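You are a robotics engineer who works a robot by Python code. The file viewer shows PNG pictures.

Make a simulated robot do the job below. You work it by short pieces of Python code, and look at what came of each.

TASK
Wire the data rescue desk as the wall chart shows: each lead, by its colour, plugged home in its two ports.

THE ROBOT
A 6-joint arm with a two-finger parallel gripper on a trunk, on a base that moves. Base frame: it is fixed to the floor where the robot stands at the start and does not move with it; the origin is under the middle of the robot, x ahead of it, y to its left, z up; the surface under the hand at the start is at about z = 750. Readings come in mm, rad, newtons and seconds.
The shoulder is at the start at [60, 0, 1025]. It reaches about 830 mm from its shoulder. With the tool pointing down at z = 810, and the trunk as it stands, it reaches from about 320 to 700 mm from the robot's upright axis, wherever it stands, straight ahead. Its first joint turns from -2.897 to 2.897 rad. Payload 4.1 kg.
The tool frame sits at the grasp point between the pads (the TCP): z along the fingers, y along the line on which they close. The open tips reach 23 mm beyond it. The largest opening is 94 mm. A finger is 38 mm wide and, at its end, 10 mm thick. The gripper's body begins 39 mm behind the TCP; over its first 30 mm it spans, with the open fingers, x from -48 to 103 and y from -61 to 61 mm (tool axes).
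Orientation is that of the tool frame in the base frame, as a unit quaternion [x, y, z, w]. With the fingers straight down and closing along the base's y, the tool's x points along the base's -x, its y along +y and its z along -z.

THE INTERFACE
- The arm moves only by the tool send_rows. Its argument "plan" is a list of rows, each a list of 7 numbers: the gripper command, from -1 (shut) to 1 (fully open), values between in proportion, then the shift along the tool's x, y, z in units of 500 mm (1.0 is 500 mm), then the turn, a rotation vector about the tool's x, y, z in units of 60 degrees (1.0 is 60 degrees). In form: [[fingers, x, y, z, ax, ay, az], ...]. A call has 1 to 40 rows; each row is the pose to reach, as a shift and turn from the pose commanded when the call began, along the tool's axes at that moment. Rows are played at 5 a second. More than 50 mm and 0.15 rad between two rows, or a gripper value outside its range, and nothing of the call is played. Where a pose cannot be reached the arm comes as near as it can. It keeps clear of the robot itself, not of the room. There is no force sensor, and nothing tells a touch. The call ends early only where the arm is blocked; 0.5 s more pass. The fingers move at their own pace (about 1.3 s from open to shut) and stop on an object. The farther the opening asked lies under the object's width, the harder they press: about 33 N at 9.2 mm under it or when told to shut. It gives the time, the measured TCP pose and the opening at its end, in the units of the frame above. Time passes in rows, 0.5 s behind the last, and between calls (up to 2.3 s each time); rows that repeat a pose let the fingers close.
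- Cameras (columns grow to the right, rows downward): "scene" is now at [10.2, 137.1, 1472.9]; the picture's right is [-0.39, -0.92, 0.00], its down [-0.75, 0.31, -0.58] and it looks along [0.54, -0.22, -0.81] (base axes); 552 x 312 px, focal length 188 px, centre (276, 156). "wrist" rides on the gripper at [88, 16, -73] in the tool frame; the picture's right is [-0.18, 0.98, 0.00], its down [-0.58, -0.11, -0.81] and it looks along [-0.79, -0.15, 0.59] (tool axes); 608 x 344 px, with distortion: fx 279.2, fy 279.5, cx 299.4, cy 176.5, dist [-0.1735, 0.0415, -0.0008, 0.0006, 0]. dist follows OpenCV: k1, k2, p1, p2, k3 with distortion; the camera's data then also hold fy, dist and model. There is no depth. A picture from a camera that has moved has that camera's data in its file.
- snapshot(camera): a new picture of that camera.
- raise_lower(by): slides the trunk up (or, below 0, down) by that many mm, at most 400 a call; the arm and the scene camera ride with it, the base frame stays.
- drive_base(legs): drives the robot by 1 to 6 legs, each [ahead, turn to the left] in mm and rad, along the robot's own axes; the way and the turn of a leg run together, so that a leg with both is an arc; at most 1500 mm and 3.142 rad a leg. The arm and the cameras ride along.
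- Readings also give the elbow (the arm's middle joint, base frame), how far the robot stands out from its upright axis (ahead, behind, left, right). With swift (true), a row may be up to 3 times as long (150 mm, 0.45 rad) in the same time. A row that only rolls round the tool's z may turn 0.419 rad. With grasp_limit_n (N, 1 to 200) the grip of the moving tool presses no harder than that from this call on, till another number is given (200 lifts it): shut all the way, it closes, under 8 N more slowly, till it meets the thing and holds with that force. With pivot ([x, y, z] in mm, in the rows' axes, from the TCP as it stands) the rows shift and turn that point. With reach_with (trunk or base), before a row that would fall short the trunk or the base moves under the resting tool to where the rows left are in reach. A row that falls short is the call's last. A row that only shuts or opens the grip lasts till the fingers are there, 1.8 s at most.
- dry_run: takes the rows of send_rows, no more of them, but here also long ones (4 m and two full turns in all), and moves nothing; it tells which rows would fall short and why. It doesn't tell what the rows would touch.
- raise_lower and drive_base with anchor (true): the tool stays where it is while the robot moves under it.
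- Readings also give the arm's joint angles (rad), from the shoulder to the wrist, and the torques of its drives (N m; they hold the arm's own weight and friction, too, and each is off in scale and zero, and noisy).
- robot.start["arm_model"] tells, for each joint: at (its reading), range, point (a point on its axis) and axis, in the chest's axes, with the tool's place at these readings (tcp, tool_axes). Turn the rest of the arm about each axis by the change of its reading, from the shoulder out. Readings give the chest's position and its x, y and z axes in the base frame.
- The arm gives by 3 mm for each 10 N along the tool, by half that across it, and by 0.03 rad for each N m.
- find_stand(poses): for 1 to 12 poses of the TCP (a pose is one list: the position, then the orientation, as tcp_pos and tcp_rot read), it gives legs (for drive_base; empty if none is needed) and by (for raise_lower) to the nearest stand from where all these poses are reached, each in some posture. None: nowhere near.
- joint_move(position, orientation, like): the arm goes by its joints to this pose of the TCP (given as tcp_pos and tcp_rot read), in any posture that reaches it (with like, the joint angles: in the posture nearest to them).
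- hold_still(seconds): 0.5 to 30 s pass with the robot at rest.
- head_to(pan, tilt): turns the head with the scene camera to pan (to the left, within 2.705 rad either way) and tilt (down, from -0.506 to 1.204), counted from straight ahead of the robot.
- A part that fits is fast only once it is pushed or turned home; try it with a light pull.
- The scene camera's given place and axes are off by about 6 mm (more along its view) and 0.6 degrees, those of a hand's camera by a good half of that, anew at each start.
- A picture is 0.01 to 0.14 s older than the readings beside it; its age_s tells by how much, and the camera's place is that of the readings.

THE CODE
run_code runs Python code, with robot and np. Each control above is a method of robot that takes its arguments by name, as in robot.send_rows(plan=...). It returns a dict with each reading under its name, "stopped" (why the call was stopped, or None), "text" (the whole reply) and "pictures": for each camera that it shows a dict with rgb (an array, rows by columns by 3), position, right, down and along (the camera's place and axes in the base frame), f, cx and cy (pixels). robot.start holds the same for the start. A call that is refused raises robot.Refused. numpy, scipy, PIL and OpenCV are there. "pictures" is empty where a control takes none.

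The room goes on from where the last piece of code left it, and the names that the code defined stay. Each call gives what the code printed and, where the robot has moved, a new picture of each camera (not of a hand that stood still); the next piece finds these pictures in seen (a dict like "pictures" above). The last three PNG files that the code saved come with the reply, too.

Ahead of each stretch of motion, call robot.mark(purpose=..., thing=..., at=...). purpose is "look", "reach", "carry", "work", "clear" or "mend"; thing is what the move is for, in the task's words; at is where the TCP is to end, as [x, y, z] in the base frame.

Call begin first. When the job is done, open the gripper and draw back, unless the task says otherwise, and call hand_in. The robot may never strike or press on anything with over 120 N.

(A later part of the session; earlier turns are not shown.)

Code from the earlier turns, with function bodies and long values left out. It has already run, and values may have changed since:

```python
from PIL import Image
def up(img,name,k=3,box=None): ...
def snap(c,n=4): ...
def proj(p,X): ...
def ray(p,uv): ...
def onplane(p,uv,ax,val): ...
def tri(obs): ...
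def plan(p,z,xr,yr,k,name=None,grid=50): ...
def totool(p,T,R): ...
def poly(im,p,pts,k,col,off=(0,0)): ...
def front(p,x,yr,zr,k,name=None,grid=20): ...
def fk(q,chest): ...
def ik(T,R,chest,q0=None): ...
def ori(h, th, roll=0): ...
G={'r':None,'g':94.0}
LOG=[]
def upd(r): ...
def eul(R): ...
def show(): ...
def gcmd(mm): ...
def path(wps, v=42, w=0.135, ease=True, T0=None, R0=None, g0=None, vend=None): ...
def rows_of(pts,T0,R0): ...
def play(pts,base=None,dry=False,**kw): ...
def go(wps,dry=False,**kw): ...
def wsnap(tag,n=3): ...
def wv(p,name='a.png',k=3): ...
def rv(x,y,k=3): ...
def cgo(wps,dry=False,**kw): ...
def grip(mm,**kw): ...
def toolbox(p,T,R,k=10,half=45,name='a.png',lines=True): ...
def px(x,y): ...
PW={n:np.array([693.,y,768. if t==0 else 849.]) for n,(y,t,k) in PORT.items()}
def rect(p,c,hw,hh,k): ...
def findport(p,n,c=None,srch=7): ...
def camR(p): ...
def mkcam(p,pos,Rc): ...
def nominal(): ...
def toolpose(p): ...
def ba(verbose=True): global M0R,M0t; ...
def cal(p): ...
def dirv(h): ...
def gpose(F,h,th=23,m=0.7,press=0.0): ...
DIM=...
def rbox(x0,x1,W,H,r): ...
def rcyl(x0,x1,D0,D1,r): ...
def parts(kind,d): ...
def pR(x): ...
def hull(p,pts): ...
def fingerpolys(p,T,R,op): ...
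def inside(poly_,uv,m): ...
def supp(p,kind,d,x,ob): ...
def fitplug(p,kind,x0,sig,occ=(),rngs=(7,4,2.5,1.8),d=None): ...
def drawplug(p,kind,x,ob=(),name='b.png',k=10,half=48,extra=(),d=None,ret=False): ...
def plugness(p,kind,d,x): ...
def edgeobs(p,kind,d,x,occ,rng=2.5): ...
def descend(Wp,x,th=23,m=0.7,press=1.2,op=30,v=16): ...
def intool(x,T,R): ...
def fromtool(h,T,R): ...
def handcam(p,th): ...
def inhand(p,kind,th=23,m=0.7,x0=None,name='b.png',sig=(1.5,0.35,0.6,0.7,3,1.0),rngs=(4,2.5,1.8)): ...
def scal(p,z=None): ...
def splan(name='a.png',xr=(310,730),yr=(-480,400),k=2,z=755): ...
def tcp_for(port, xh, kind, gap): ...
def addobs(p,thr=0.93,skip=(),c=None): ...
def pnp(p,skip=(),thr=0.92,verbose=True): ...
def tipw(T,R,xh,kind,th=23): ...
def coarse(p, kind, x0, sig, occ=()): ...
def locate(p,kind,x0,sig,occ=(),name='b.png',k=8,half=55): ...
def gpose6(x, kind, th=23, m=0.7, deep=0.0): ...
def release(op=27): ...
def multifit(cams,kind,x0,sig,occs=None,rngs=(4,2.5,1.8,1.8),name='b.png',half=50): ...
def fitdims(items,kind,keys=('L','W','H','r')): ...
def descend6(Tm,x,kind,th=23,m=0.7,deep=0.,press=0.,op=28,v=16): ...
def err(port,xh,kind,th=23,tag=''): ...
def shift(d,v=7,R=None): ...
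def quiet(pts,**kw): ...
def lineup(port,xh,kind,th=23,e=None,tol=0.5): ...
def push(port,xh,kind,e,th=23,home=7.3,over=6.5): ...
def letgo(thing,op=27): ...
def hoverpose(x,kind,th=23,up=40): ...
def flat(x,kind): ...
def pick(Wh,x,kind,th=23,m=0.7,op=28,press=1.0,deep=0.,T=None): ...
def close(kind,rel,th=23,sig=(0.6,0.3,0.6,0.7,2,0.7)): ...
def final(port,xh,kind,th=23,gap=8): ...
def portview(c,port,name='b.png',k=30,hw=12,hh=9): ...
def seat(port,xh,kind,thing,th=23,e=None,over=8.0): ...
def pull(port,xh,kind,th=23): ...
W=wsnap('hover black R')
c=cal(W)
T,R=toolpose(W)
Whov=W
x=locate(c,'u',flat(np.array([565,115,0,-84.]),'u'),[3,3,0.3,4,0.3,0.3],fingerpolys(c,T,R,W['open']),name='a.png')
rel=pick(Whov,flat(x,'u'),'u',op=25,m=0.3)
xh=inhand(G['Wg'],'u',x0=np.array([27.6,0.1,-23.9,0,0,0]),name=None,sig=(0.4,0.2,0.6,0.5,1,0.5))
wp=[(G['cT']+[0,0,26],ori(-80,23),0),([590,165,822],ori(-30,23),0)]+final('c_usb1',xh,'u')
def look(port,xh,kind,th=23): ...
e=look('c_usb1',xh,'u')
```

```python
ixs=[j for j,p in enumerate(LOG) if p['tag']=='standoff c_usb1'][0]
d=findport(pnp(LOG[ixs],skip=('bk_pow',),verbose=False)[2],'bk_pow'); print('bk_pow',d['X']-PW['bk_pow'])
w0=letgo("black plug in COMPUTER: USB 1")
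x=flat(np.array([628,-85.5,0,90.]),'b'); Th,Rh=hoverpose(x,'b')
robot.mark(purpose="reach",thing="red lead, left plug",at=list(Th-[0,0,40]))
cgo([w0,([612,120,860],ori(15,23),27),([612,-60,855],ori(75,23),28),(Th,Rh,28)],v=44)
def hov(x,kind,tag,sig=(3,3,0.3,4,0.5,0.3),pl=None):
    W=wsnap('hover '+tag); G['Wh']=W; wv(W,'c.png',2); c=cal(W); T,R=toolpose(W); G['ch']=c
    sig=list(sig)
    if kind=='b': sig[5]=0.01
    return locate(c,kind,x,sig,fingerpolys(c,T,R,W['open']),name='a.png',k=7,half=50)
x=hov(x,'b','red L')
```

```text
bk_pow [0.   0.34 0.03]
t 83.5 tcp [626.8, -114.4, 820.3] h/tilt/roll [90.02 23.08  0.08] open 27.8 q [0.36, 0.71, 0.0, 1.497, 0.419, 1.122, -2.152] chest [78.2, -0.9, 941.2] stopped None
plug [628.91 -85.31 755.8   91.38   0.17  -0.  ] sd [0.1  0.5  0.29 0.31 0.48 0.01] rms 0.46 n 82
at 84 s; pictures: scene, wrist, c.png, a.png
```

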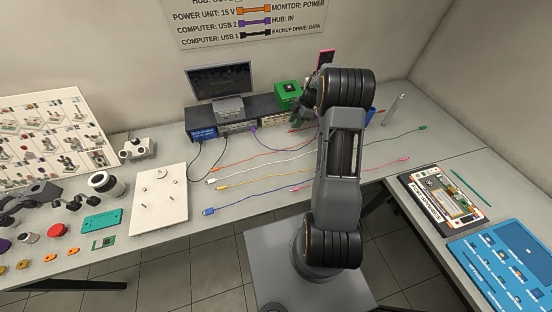

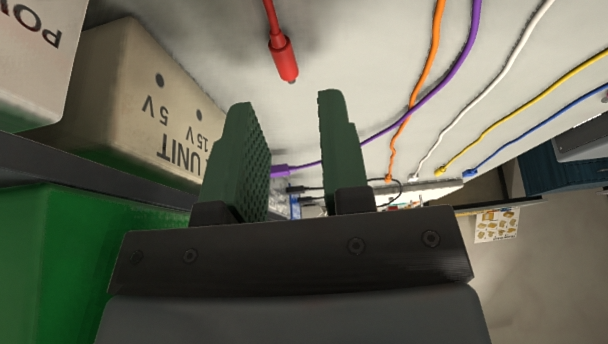

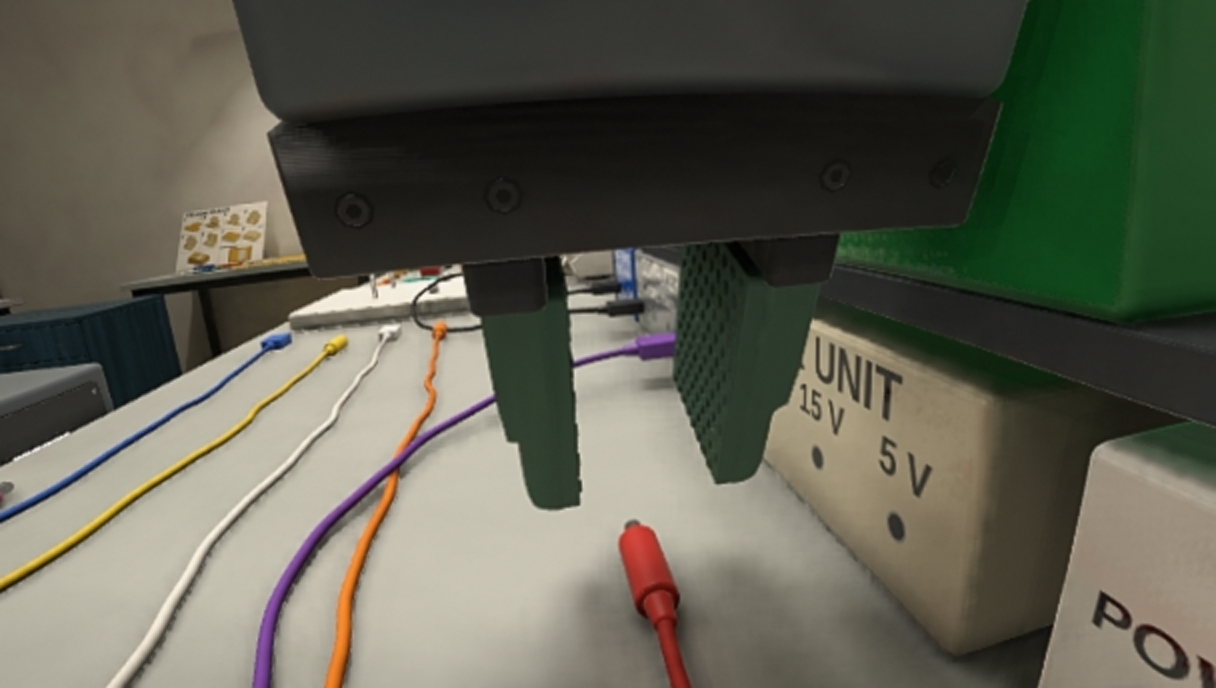

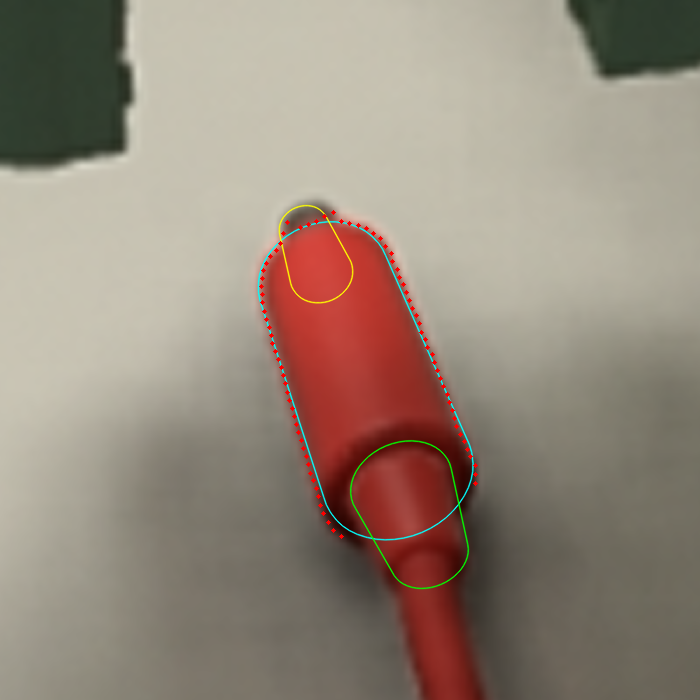

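```python
PW['bk_pow'][1]+=0.34
DIM['b'].update(L=27.65,W=11.7,H=11.7,r=1.4,tl=8.3)
Wh=G['Wh']; c=G['ch']; T,R=toolpose(Wh)
x=locate(c,'b',flat(x,'b'),[1,2,0.3,3,0.3,0.01],fingerpolys(c,T,R,Wh['open']),name='a.png',k=7,half=50)
rel=pick(Wh,flat(x,'b'),'b',op=24,m=0.2,press=1.3)
Image.fromarray(G['imd']).save('b.png')
```

```text
plug [629.14 -86.06 756.06  90.21   0.02   0.  ] sd [0.1  0.43 0.27 0.26 0.29 0.01] rms 0.39 n 86
down: T [ 631.37 -111.39  778.94] target [ 629.23 -112.74  778.6 ] plug [630.33 -84.82 755.65  89.8    0.03  -0.06] rel [ 26.54   0.96 -23.32] rms 0.42 [0.45, -23.05, -0.15, -3.15, 0.0, -0.34, -0.02]
at 85 s; pictures: scene, wrist, a.png, b.png
```

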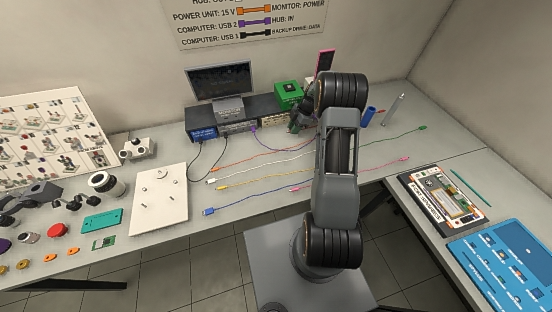

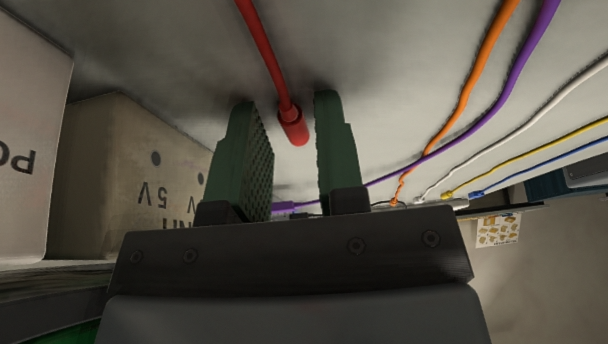

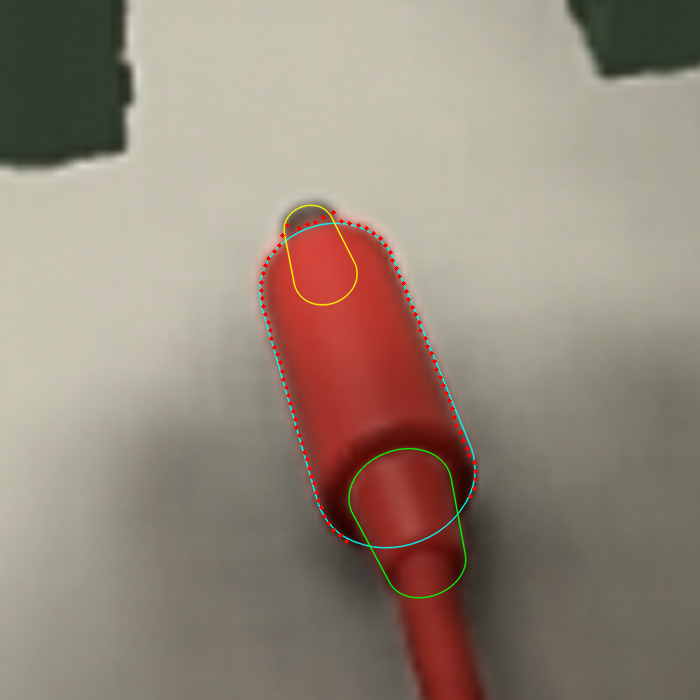

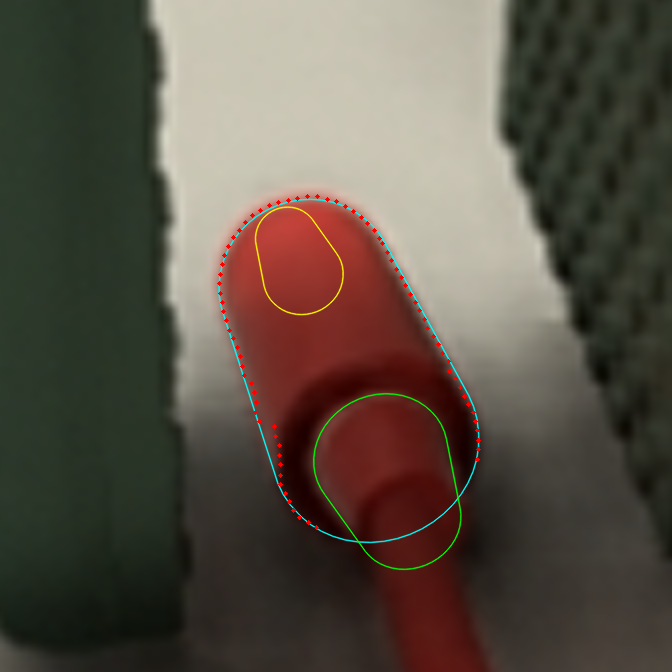

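```python
xh=close('b',rel,sig=(0.5,0.4,0.6,1.5,3,0.01))
```

```text
opening 10.1
in hand [ 26.61   0.14 -23.07  -0.01   2.26  -0.  ] (expected [ 26.54   0.1  -23.32] ) sd [0.48 0.27 0.3  0.76 1.46 0.01] rms 0.36 n 22
at 86 s; pictures: scene, wrist, b.png
```

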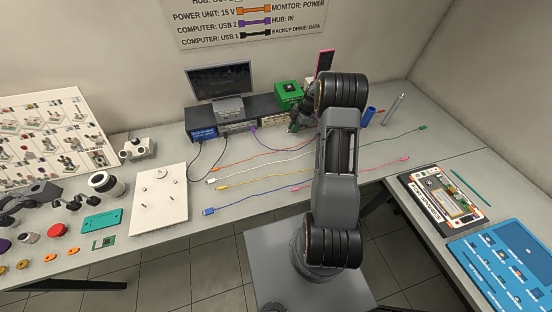

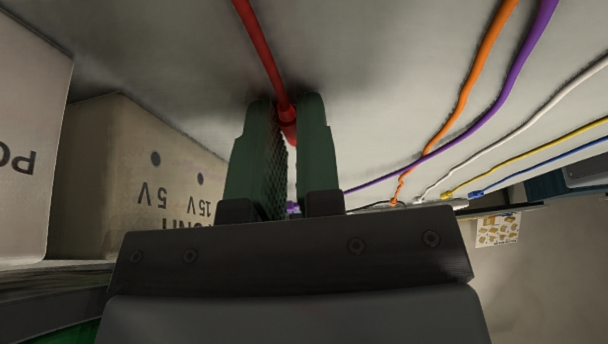

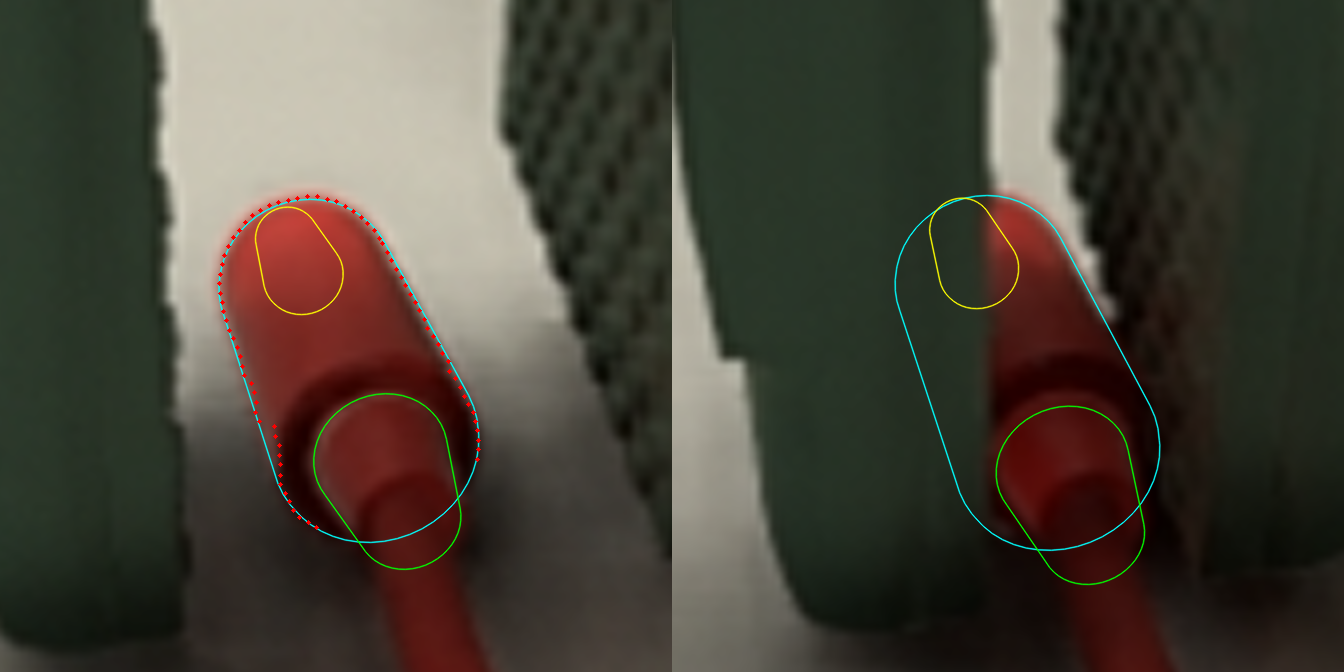

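```python
xhR=np.array([26.5,0.15,-23.2,0,0.3,0])
robot.mark(purpose="carry",thing="red lead to COMPUTER: POWER",at=[605,200,1040])
cgo([(G['cT']+[-2,10,28],ori(90,23),0),([620,20,860],ori(90,23),0),([612,130,935],ori(90,23),0),([605,200,1040],ori(88,23),0)],v=32)
W=wsnap('lift red'); x2=inhand(W,'b',x0=xhR,sig=(0.4,0.4,0.6,1.5,3,0.01))
S=splan(xr=(400,730),yr=(-620,260))
```

```text
t 89.4 tcp [605.1, 202.6, 1041.3] h/tilt/roll [88.08 22.92  0.31] open 10.1 q [-0.279, 0.37, 0.0, 1.353, 0.394, 1.316, -1.339] chest [78.2, -0.8, 941.2] stopped None
in hand [ 26.53   0.24 -23.13   0.05   0.06  -0.  ] (expected [ 26.5    0.15 -23.2 ] ) sd [0.39 0.27 0.28 0.82 1.45 0.01] rms 0.30 n 21
at 90 s; pictures: scene, wrist, b.png, a.png
```

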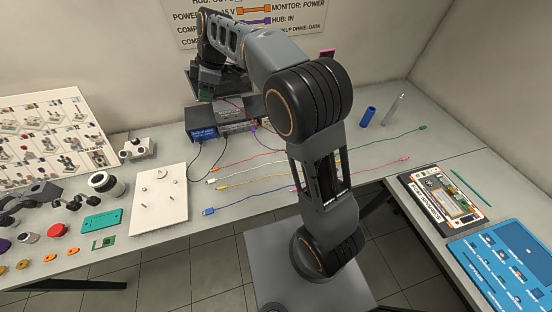

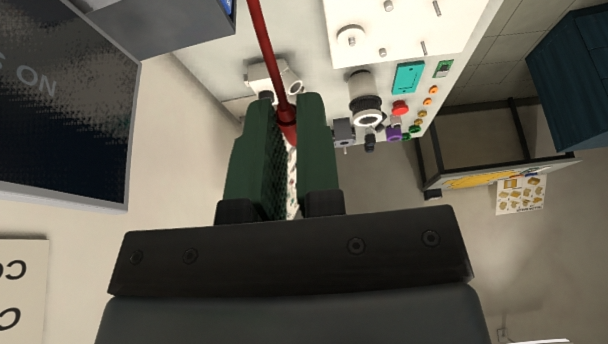

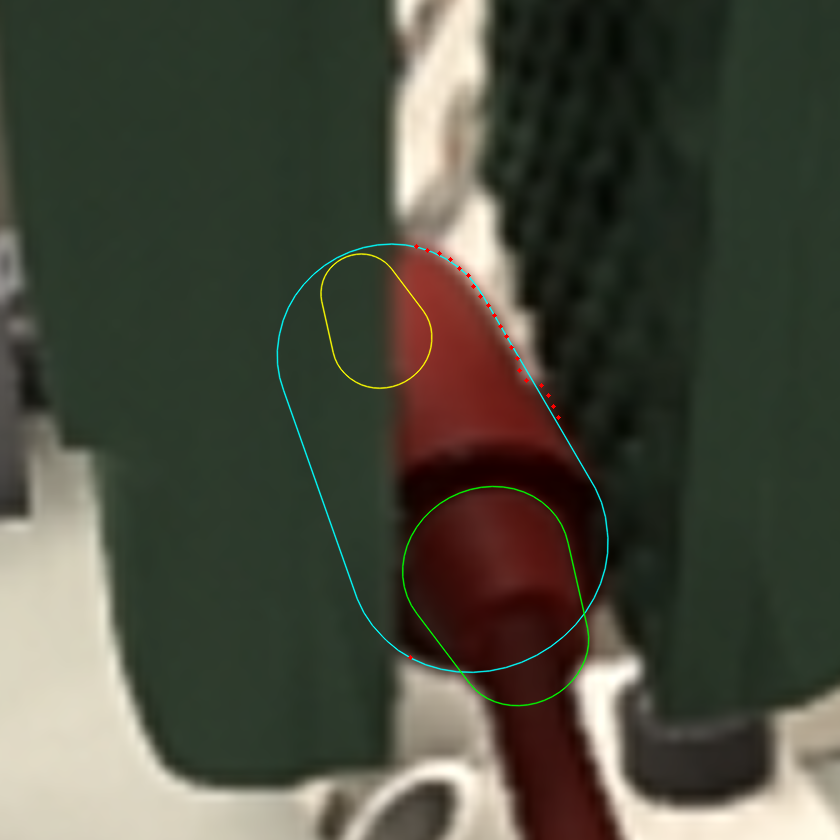

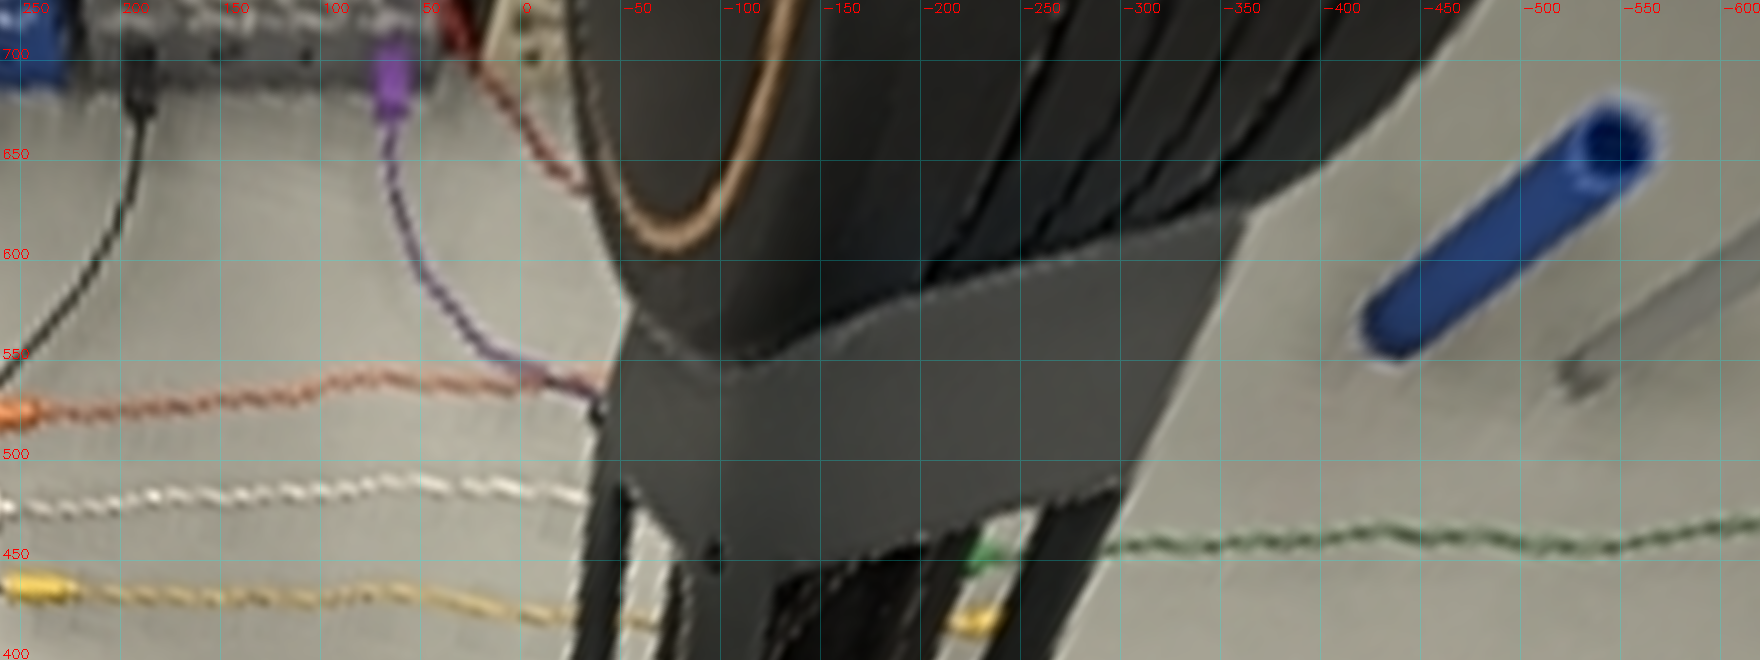

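```python
xh=np.array([26.5,0.2,-23.15,0,0.1,0])
wp=[([575,165,935],ori(40,23),0),([585,120,835],ori(5,23),0)]+final('c_pow',xh,'b')
robot.mark(purpose="carry",thing="red lead to COMPUTER: POWER",at=list(wp[-1][0]))
cgo(wp,v=36)
e=look('c_pow',xh,'b'); wv(G['W'],'c.png',2)
S=splan(xr=(400,730),yr=(-400,400))
```

```text
t 93.0 tcp [645.9, 109.4, 795.8] h/tilt/roll [ 0.49 22.85  0.13] open 9.9 q [-0.243, 0.569, 0.0, 1.834, -0.257, 0.36, 0.461] chest [78.2, -0.8, 941.2] stopped None
standoff tip-port [-8.08  1.13  1.18] ang [ 0.41 -0.03  0.17] T-cmd [-0.03  0.81  1.26] tau [0.37, -23.82, -0.36, -3.95, -0.16, -0.63, 0.0]
pnp ['bk_pow', 'p12', 'p19', 'p15', 'p5'] corr [-0.15 -0.23 -0.23  0.52  0.1  -1.32] rms 0.05 T [645.8  109.21 796.  ] eul [ 0.41 22.87  0.17] T-cmd [-0.03  0.81  1.26]
in hand [ 26.5    0.18 -22.92   0.04   0.33   0.  ] (expected [ 26.5    0.2  -23.15] ) sd [0.38 0.17 0.24 0.42 1.02 0.5 ] rms 0.24 n 20
at 93 s; pictures: scene, wrist, b.png, c.png, a.png
```

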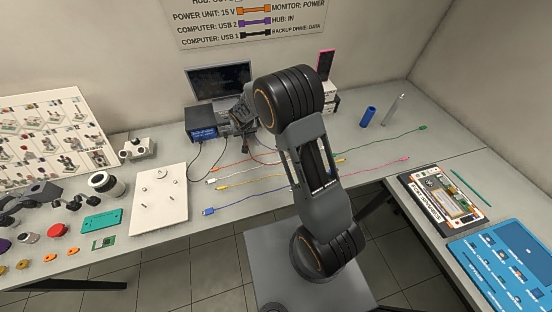

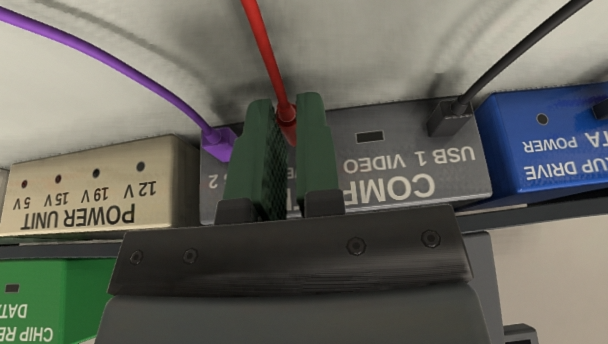

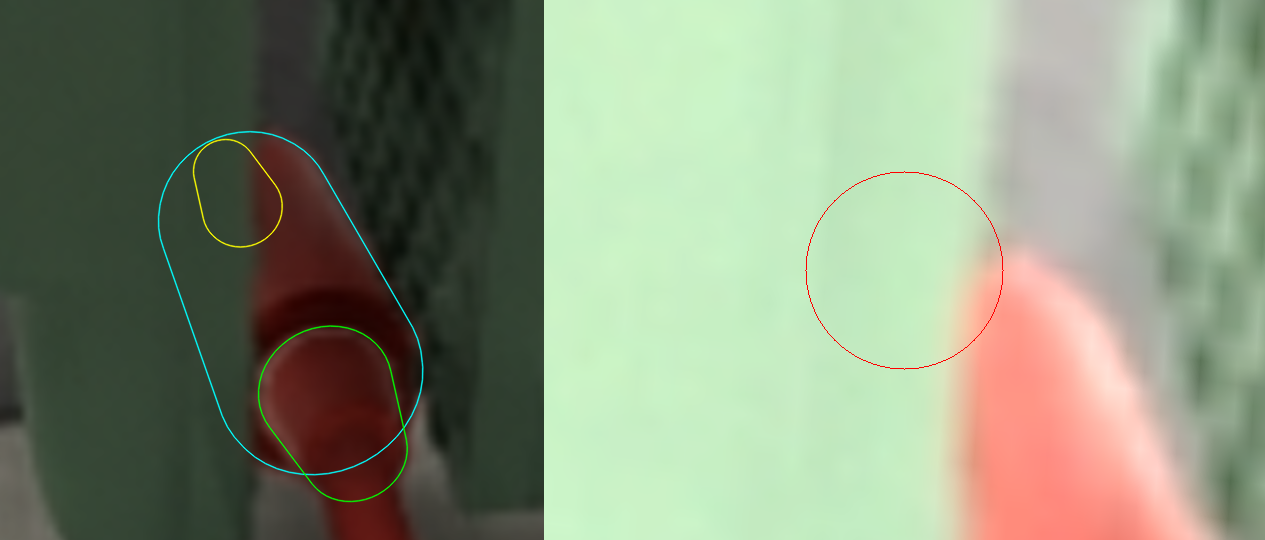

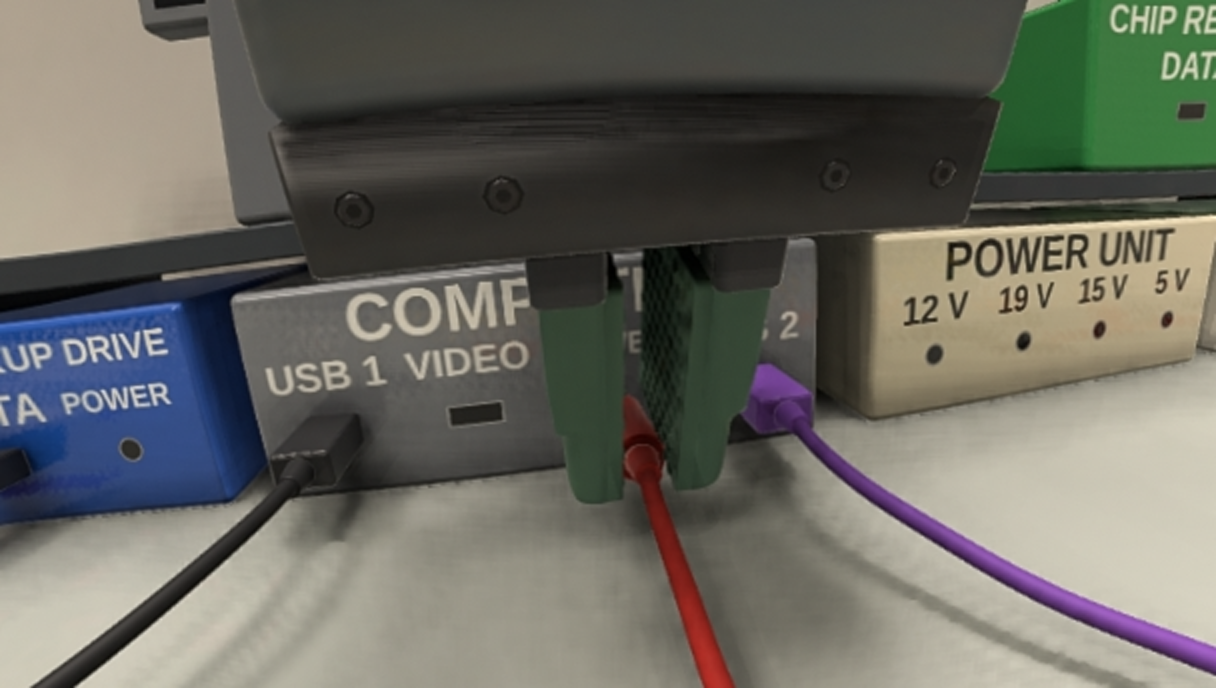

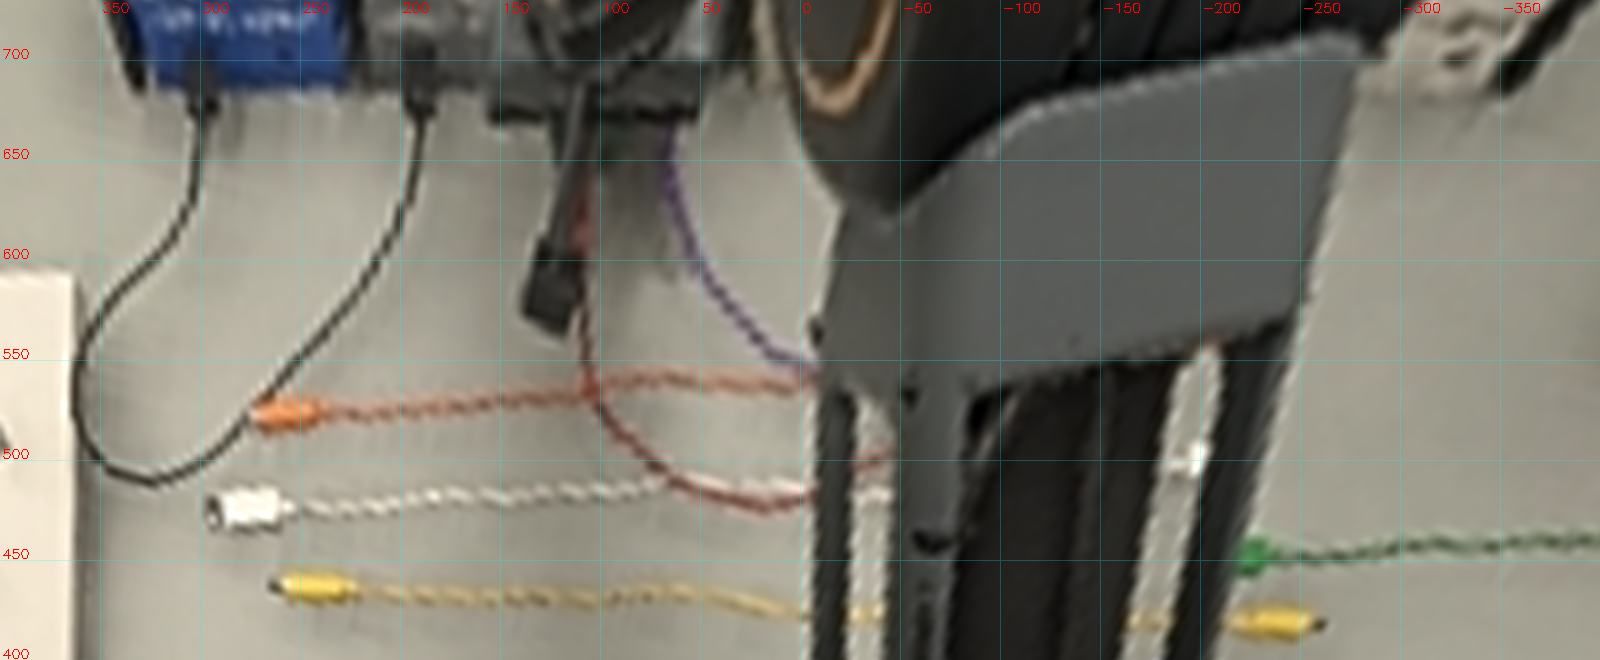

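```python
xh=np.array([26.5,0.2,-23.05,0,0.2,0])
ok=seat('c_pow',xh,'b',"red plug into COMPUTER: POWER",e=e+[0,0,0.1])
x2=inhand(G['W'],'b',x0=xh,sig=(1,0.4,0.6,1.5,3,0.01))
```

```text
lined tip-port [-1.72  1.37  0.54] ang [0.39 0.12 0.19] T-cmd [0.73 2.18 1.6 ] tau [0.31, -23.86, -0.35, -3.89, -0.14, -0.64, 0.01]
lined tip-port [-1.25  0.02  0.4 ] ang [0.42 0.12 0.19] T-cmd [0.68 2.18 1.85] tau [1.44, -24.01, -0.34, -3.93, -0.03, -0.51, -0.02]
pushed tip-port [ 8.1   0.02 -1.35] ang [ 0.29 -0.16  0.12] T-cmd [-7.41  2.31  0.67] tau [4.4, -27.57, -0.31, -8.4, -0.92, -3.82, -0.13]
pulled tip-port [ 8.09  0.04 -1.29] ang [0.51 0.19 0.27] T-cmd [1.94 2.14 0.31] tau [0.57, -24.08, -0.34, -3.18, -0.25, 0.05, 0.05]
HOLDS
in hand [ 27.17  -0.04 -22.1   -0.78   1.59  -0.  ] (expected [ 26.5    0.2  -23.05] ) sd [0.87 0.26 0.35 0.73 1.29 0.01] rms 0.16 n 20
at 97 s; pictures: scene, wrist, b.png
```

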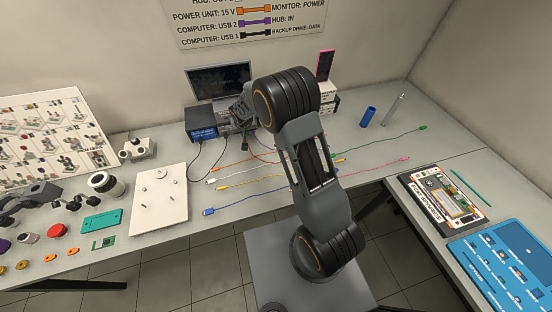

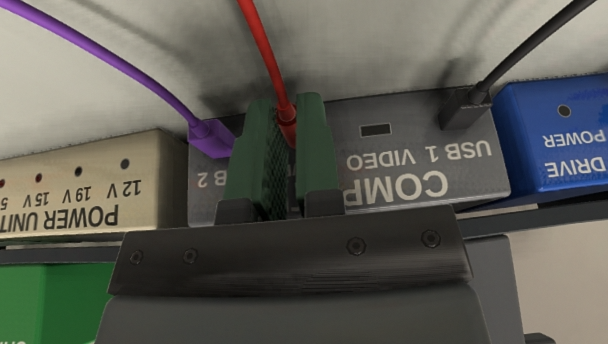

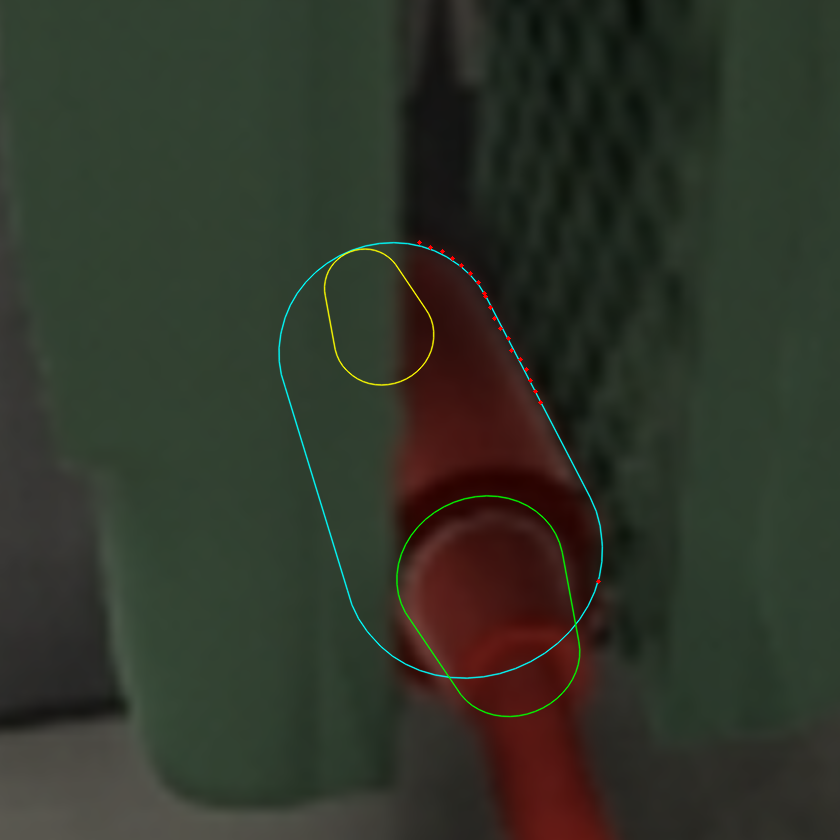

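```python
w0=letgo("red plug in COMPUTER: POWER",op=25)
W=wsnap('released c_pow'); T,R,c=pnp(W)
def seated(c,W,port,kind,name='b.png',k=10,half=42):
    T,R=toolpose(W); P=PW[port]
    x,sd,r,ob=fitplug(c,kind,np.r_[P,0,0,0],[1.5,0.3,0.3,2,4,0.01 if kind=='b' else 1.5],fingerpolys(cal(W),T,R,W['open']),(3,2.2,1.8))
    print(port,'front-port',x[:3]-P,'ang',x[3:],'sd',sd,'rms %.2f n %d'%(r.std(),len(r)))
    return drawplug(c,kind,x,ob,name,k=k,half=half,ret=name is None)
seated(c,W,'c_pow','b')
```

```text
pnp ['bk_pow', 'p12', 'p19', 'p15'] corr [-0.6   0.53 -0.57  1.89  0.19  0.55] rms 0.04 T [660.21 107.62 793.25] eul [-0.02 23.02  0.27] T-cmd [0.23 1.73 0.23]
c_pow front-port [0.01 0.22 0.15] ang [1.23 5.92 0.  ] sd [0.75 0.09 0.23 0.44 0.91 0.01] rms 0.38 n 85
at 98 s; pictures: scene, wrist, b.png
```

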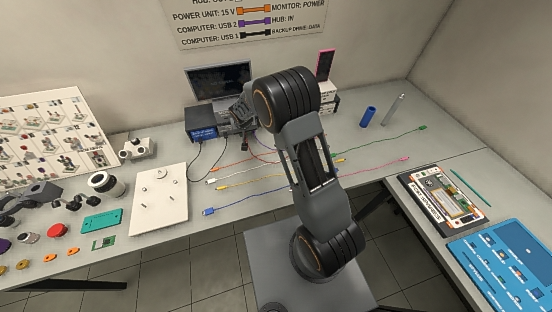

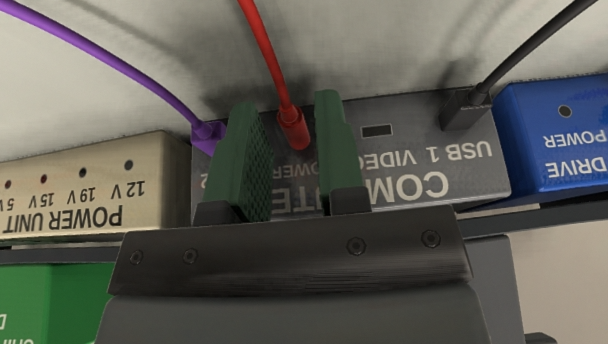

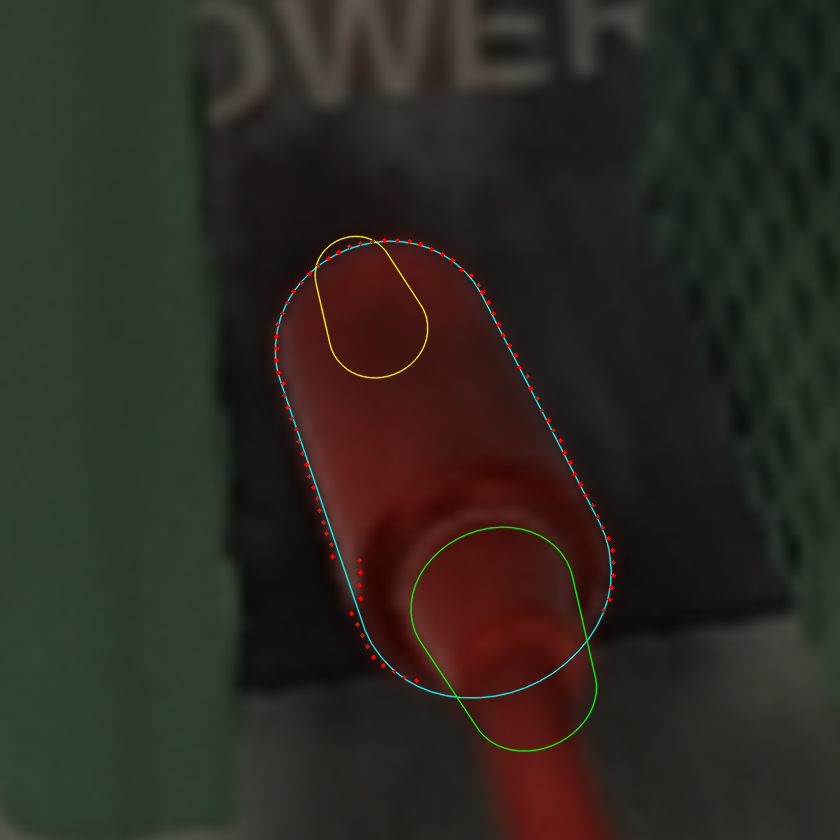

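```python
print(G['r']['chest position'])
robot.mark(purpose="mend",thing="red plug in COMPUTER: POWER, level it",at=list(T+[1.5,0,1.8]))
shift([1.2,0.8,0])
quiet([(G['cT'],G['cR'],0)])
e=err('c_pow',xh,'b',tag='regrip'); print(G['r']['opening'],G['r']['chest position'])
shift([5.5,0,2.0],v=3); e=err('c_pow',xh,'b',tag='levelled'); print(G['r']['chest position'])
x2=inhand(G['W'],'b',x0=xh,sig=(1,0.4,0.6,1.5,3,0.01))
```

```text
[77.9, 1.3, 940.0]
regrip tip-port [ 7.85  0.51 -1.31] ang [-0.01  0.18  0.23] T-cmd [0.5  2.13 0.31] tau [0.14, -23.83, -0.3, -4.29, -0.12, -0.52, 0.02]
10.0 [78.0, 1.3, 940.0]
levelled tip-port [ 8.    0.02 -1.13] ang [ 0.07 -0.24  0.11] T-cmd [-4.68  1.65 -1.26] tau [2.72, -28.1, -0.34, -8.05, -0.55, -2.44, -0.06]
[76.8, 1.0, 939.7]
in hand [ 27.    -0.06 -22.11  -0.28   2.16  -0.  ] (expected [ 26.5    0.2  -23.05] ) sd [0.86 0.27 0.35 0.84 1.57 0.01] rms 0.19 n 20
at 100 s; pictures: scene, wrist, b.png
```

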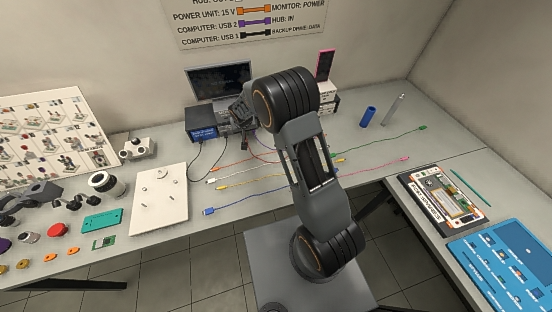

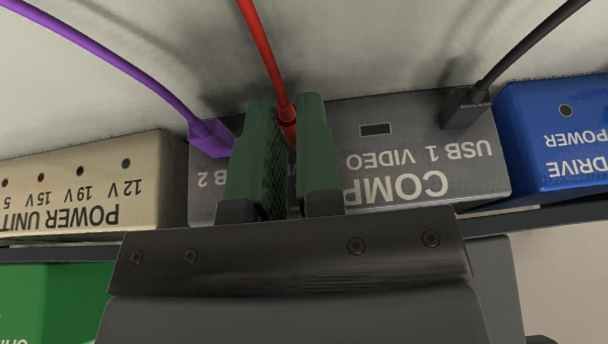

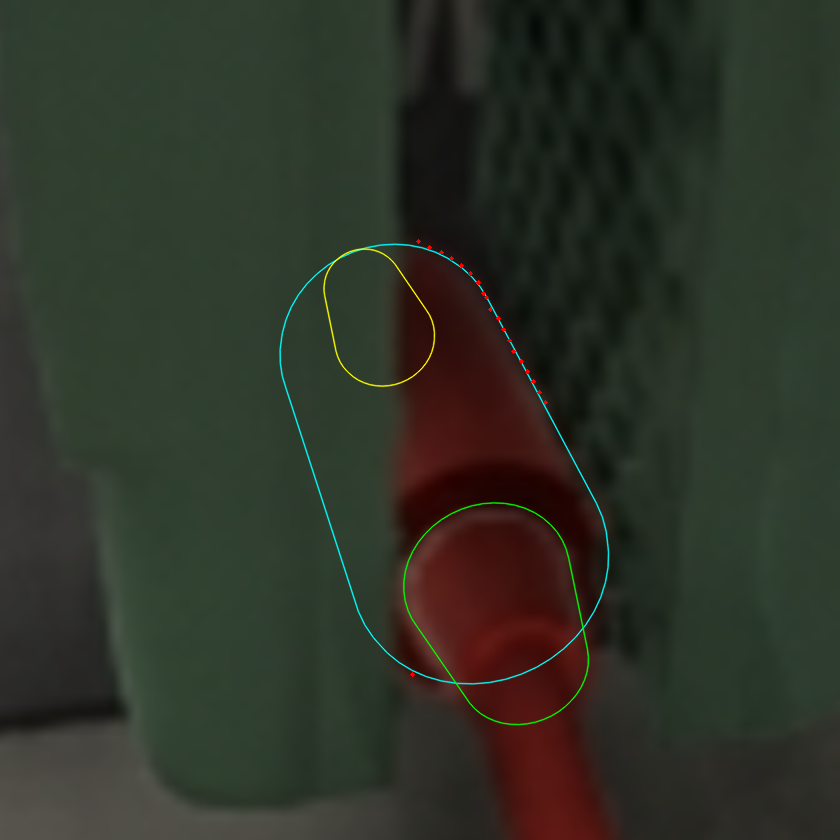

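```python
shift([-4.5,0,0.3],v=3); e=err('c_pow',xh,'b',tag='eased'); print(G['r']['chest position'])
x2=inhand(G['W'],'b',x0=xh,sig=(1,0.4,0.6,1.5,3,0.01))
```

```text
eased tip-port [ 8.05  0.08 -0.91] ang [-0.07 -0.07  0.17] T-cmd [-0.2   1.76 -1.45] tau [-1.57, -26.36, -0.34, -4.88, -0.05, -1.17, -0.03]
[79.1, 0.1, 940.3]
in hand [ 27.22   0.06 -22.24  -1.    -0.22   0.  ] (expected [ 26.5    0.2  -23.05] ) sd [0.87 0.27 0.34 0.75 1.27 0.01] rms 0.16 n 20
at 100 s; pictures: scene, wrist, b.png
```

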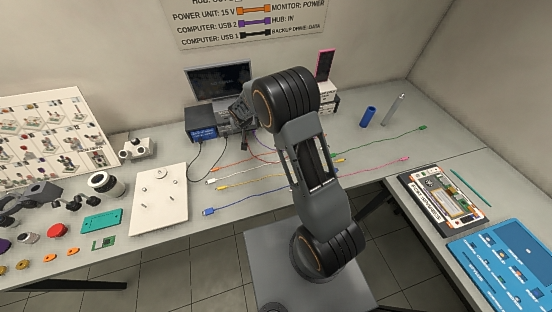

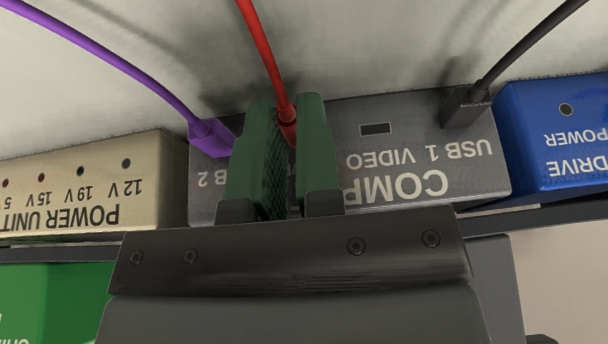

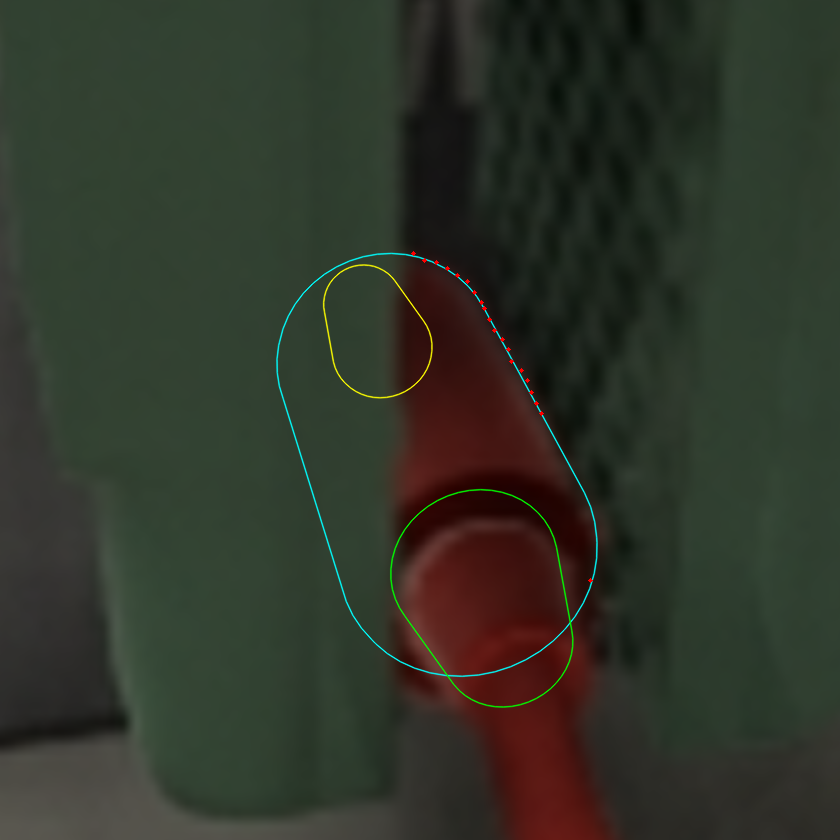

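```python
w0=letgo("red plug in COMPUTER: POWER",op=25)
robot.mark(purpose="reach",thing="red lead, second plug",at=[590,-110,779])
cgo([w0,([605,40,860],ori(-8,20),26),([585,-95,850],ori(-35,14),28)],v=44)
W=wsnap('hover red R'); wv(W,'c.png'); T,R,c=pnp(W)
plan(c,755,(500,690),(-260,0),5,'a.png',10)
```

```text
t 104.0 tcp [587.0, -94.7, 851.4] h/tilt/roll [-34.82  13.85   0.01] open 27.9 q [0.166, 0.358, 0.0, 1.941, -0.175, 0.63, 0.572] chest [78.9, 0.1, 940.3] stopped None
pnp ['p12', 'p19', 'p15', 'h_pow'] corr [ 0.14  0.49  0.25 -0.74 -0.27  1.26] rms 0.04 T [586.43 -93.62 851.66] eul [-34.78  13.93   0.02] T-cmd [1.43 1.38 1.66]
at 104 s; pictures: scene, wrist, c.png, a.png
```

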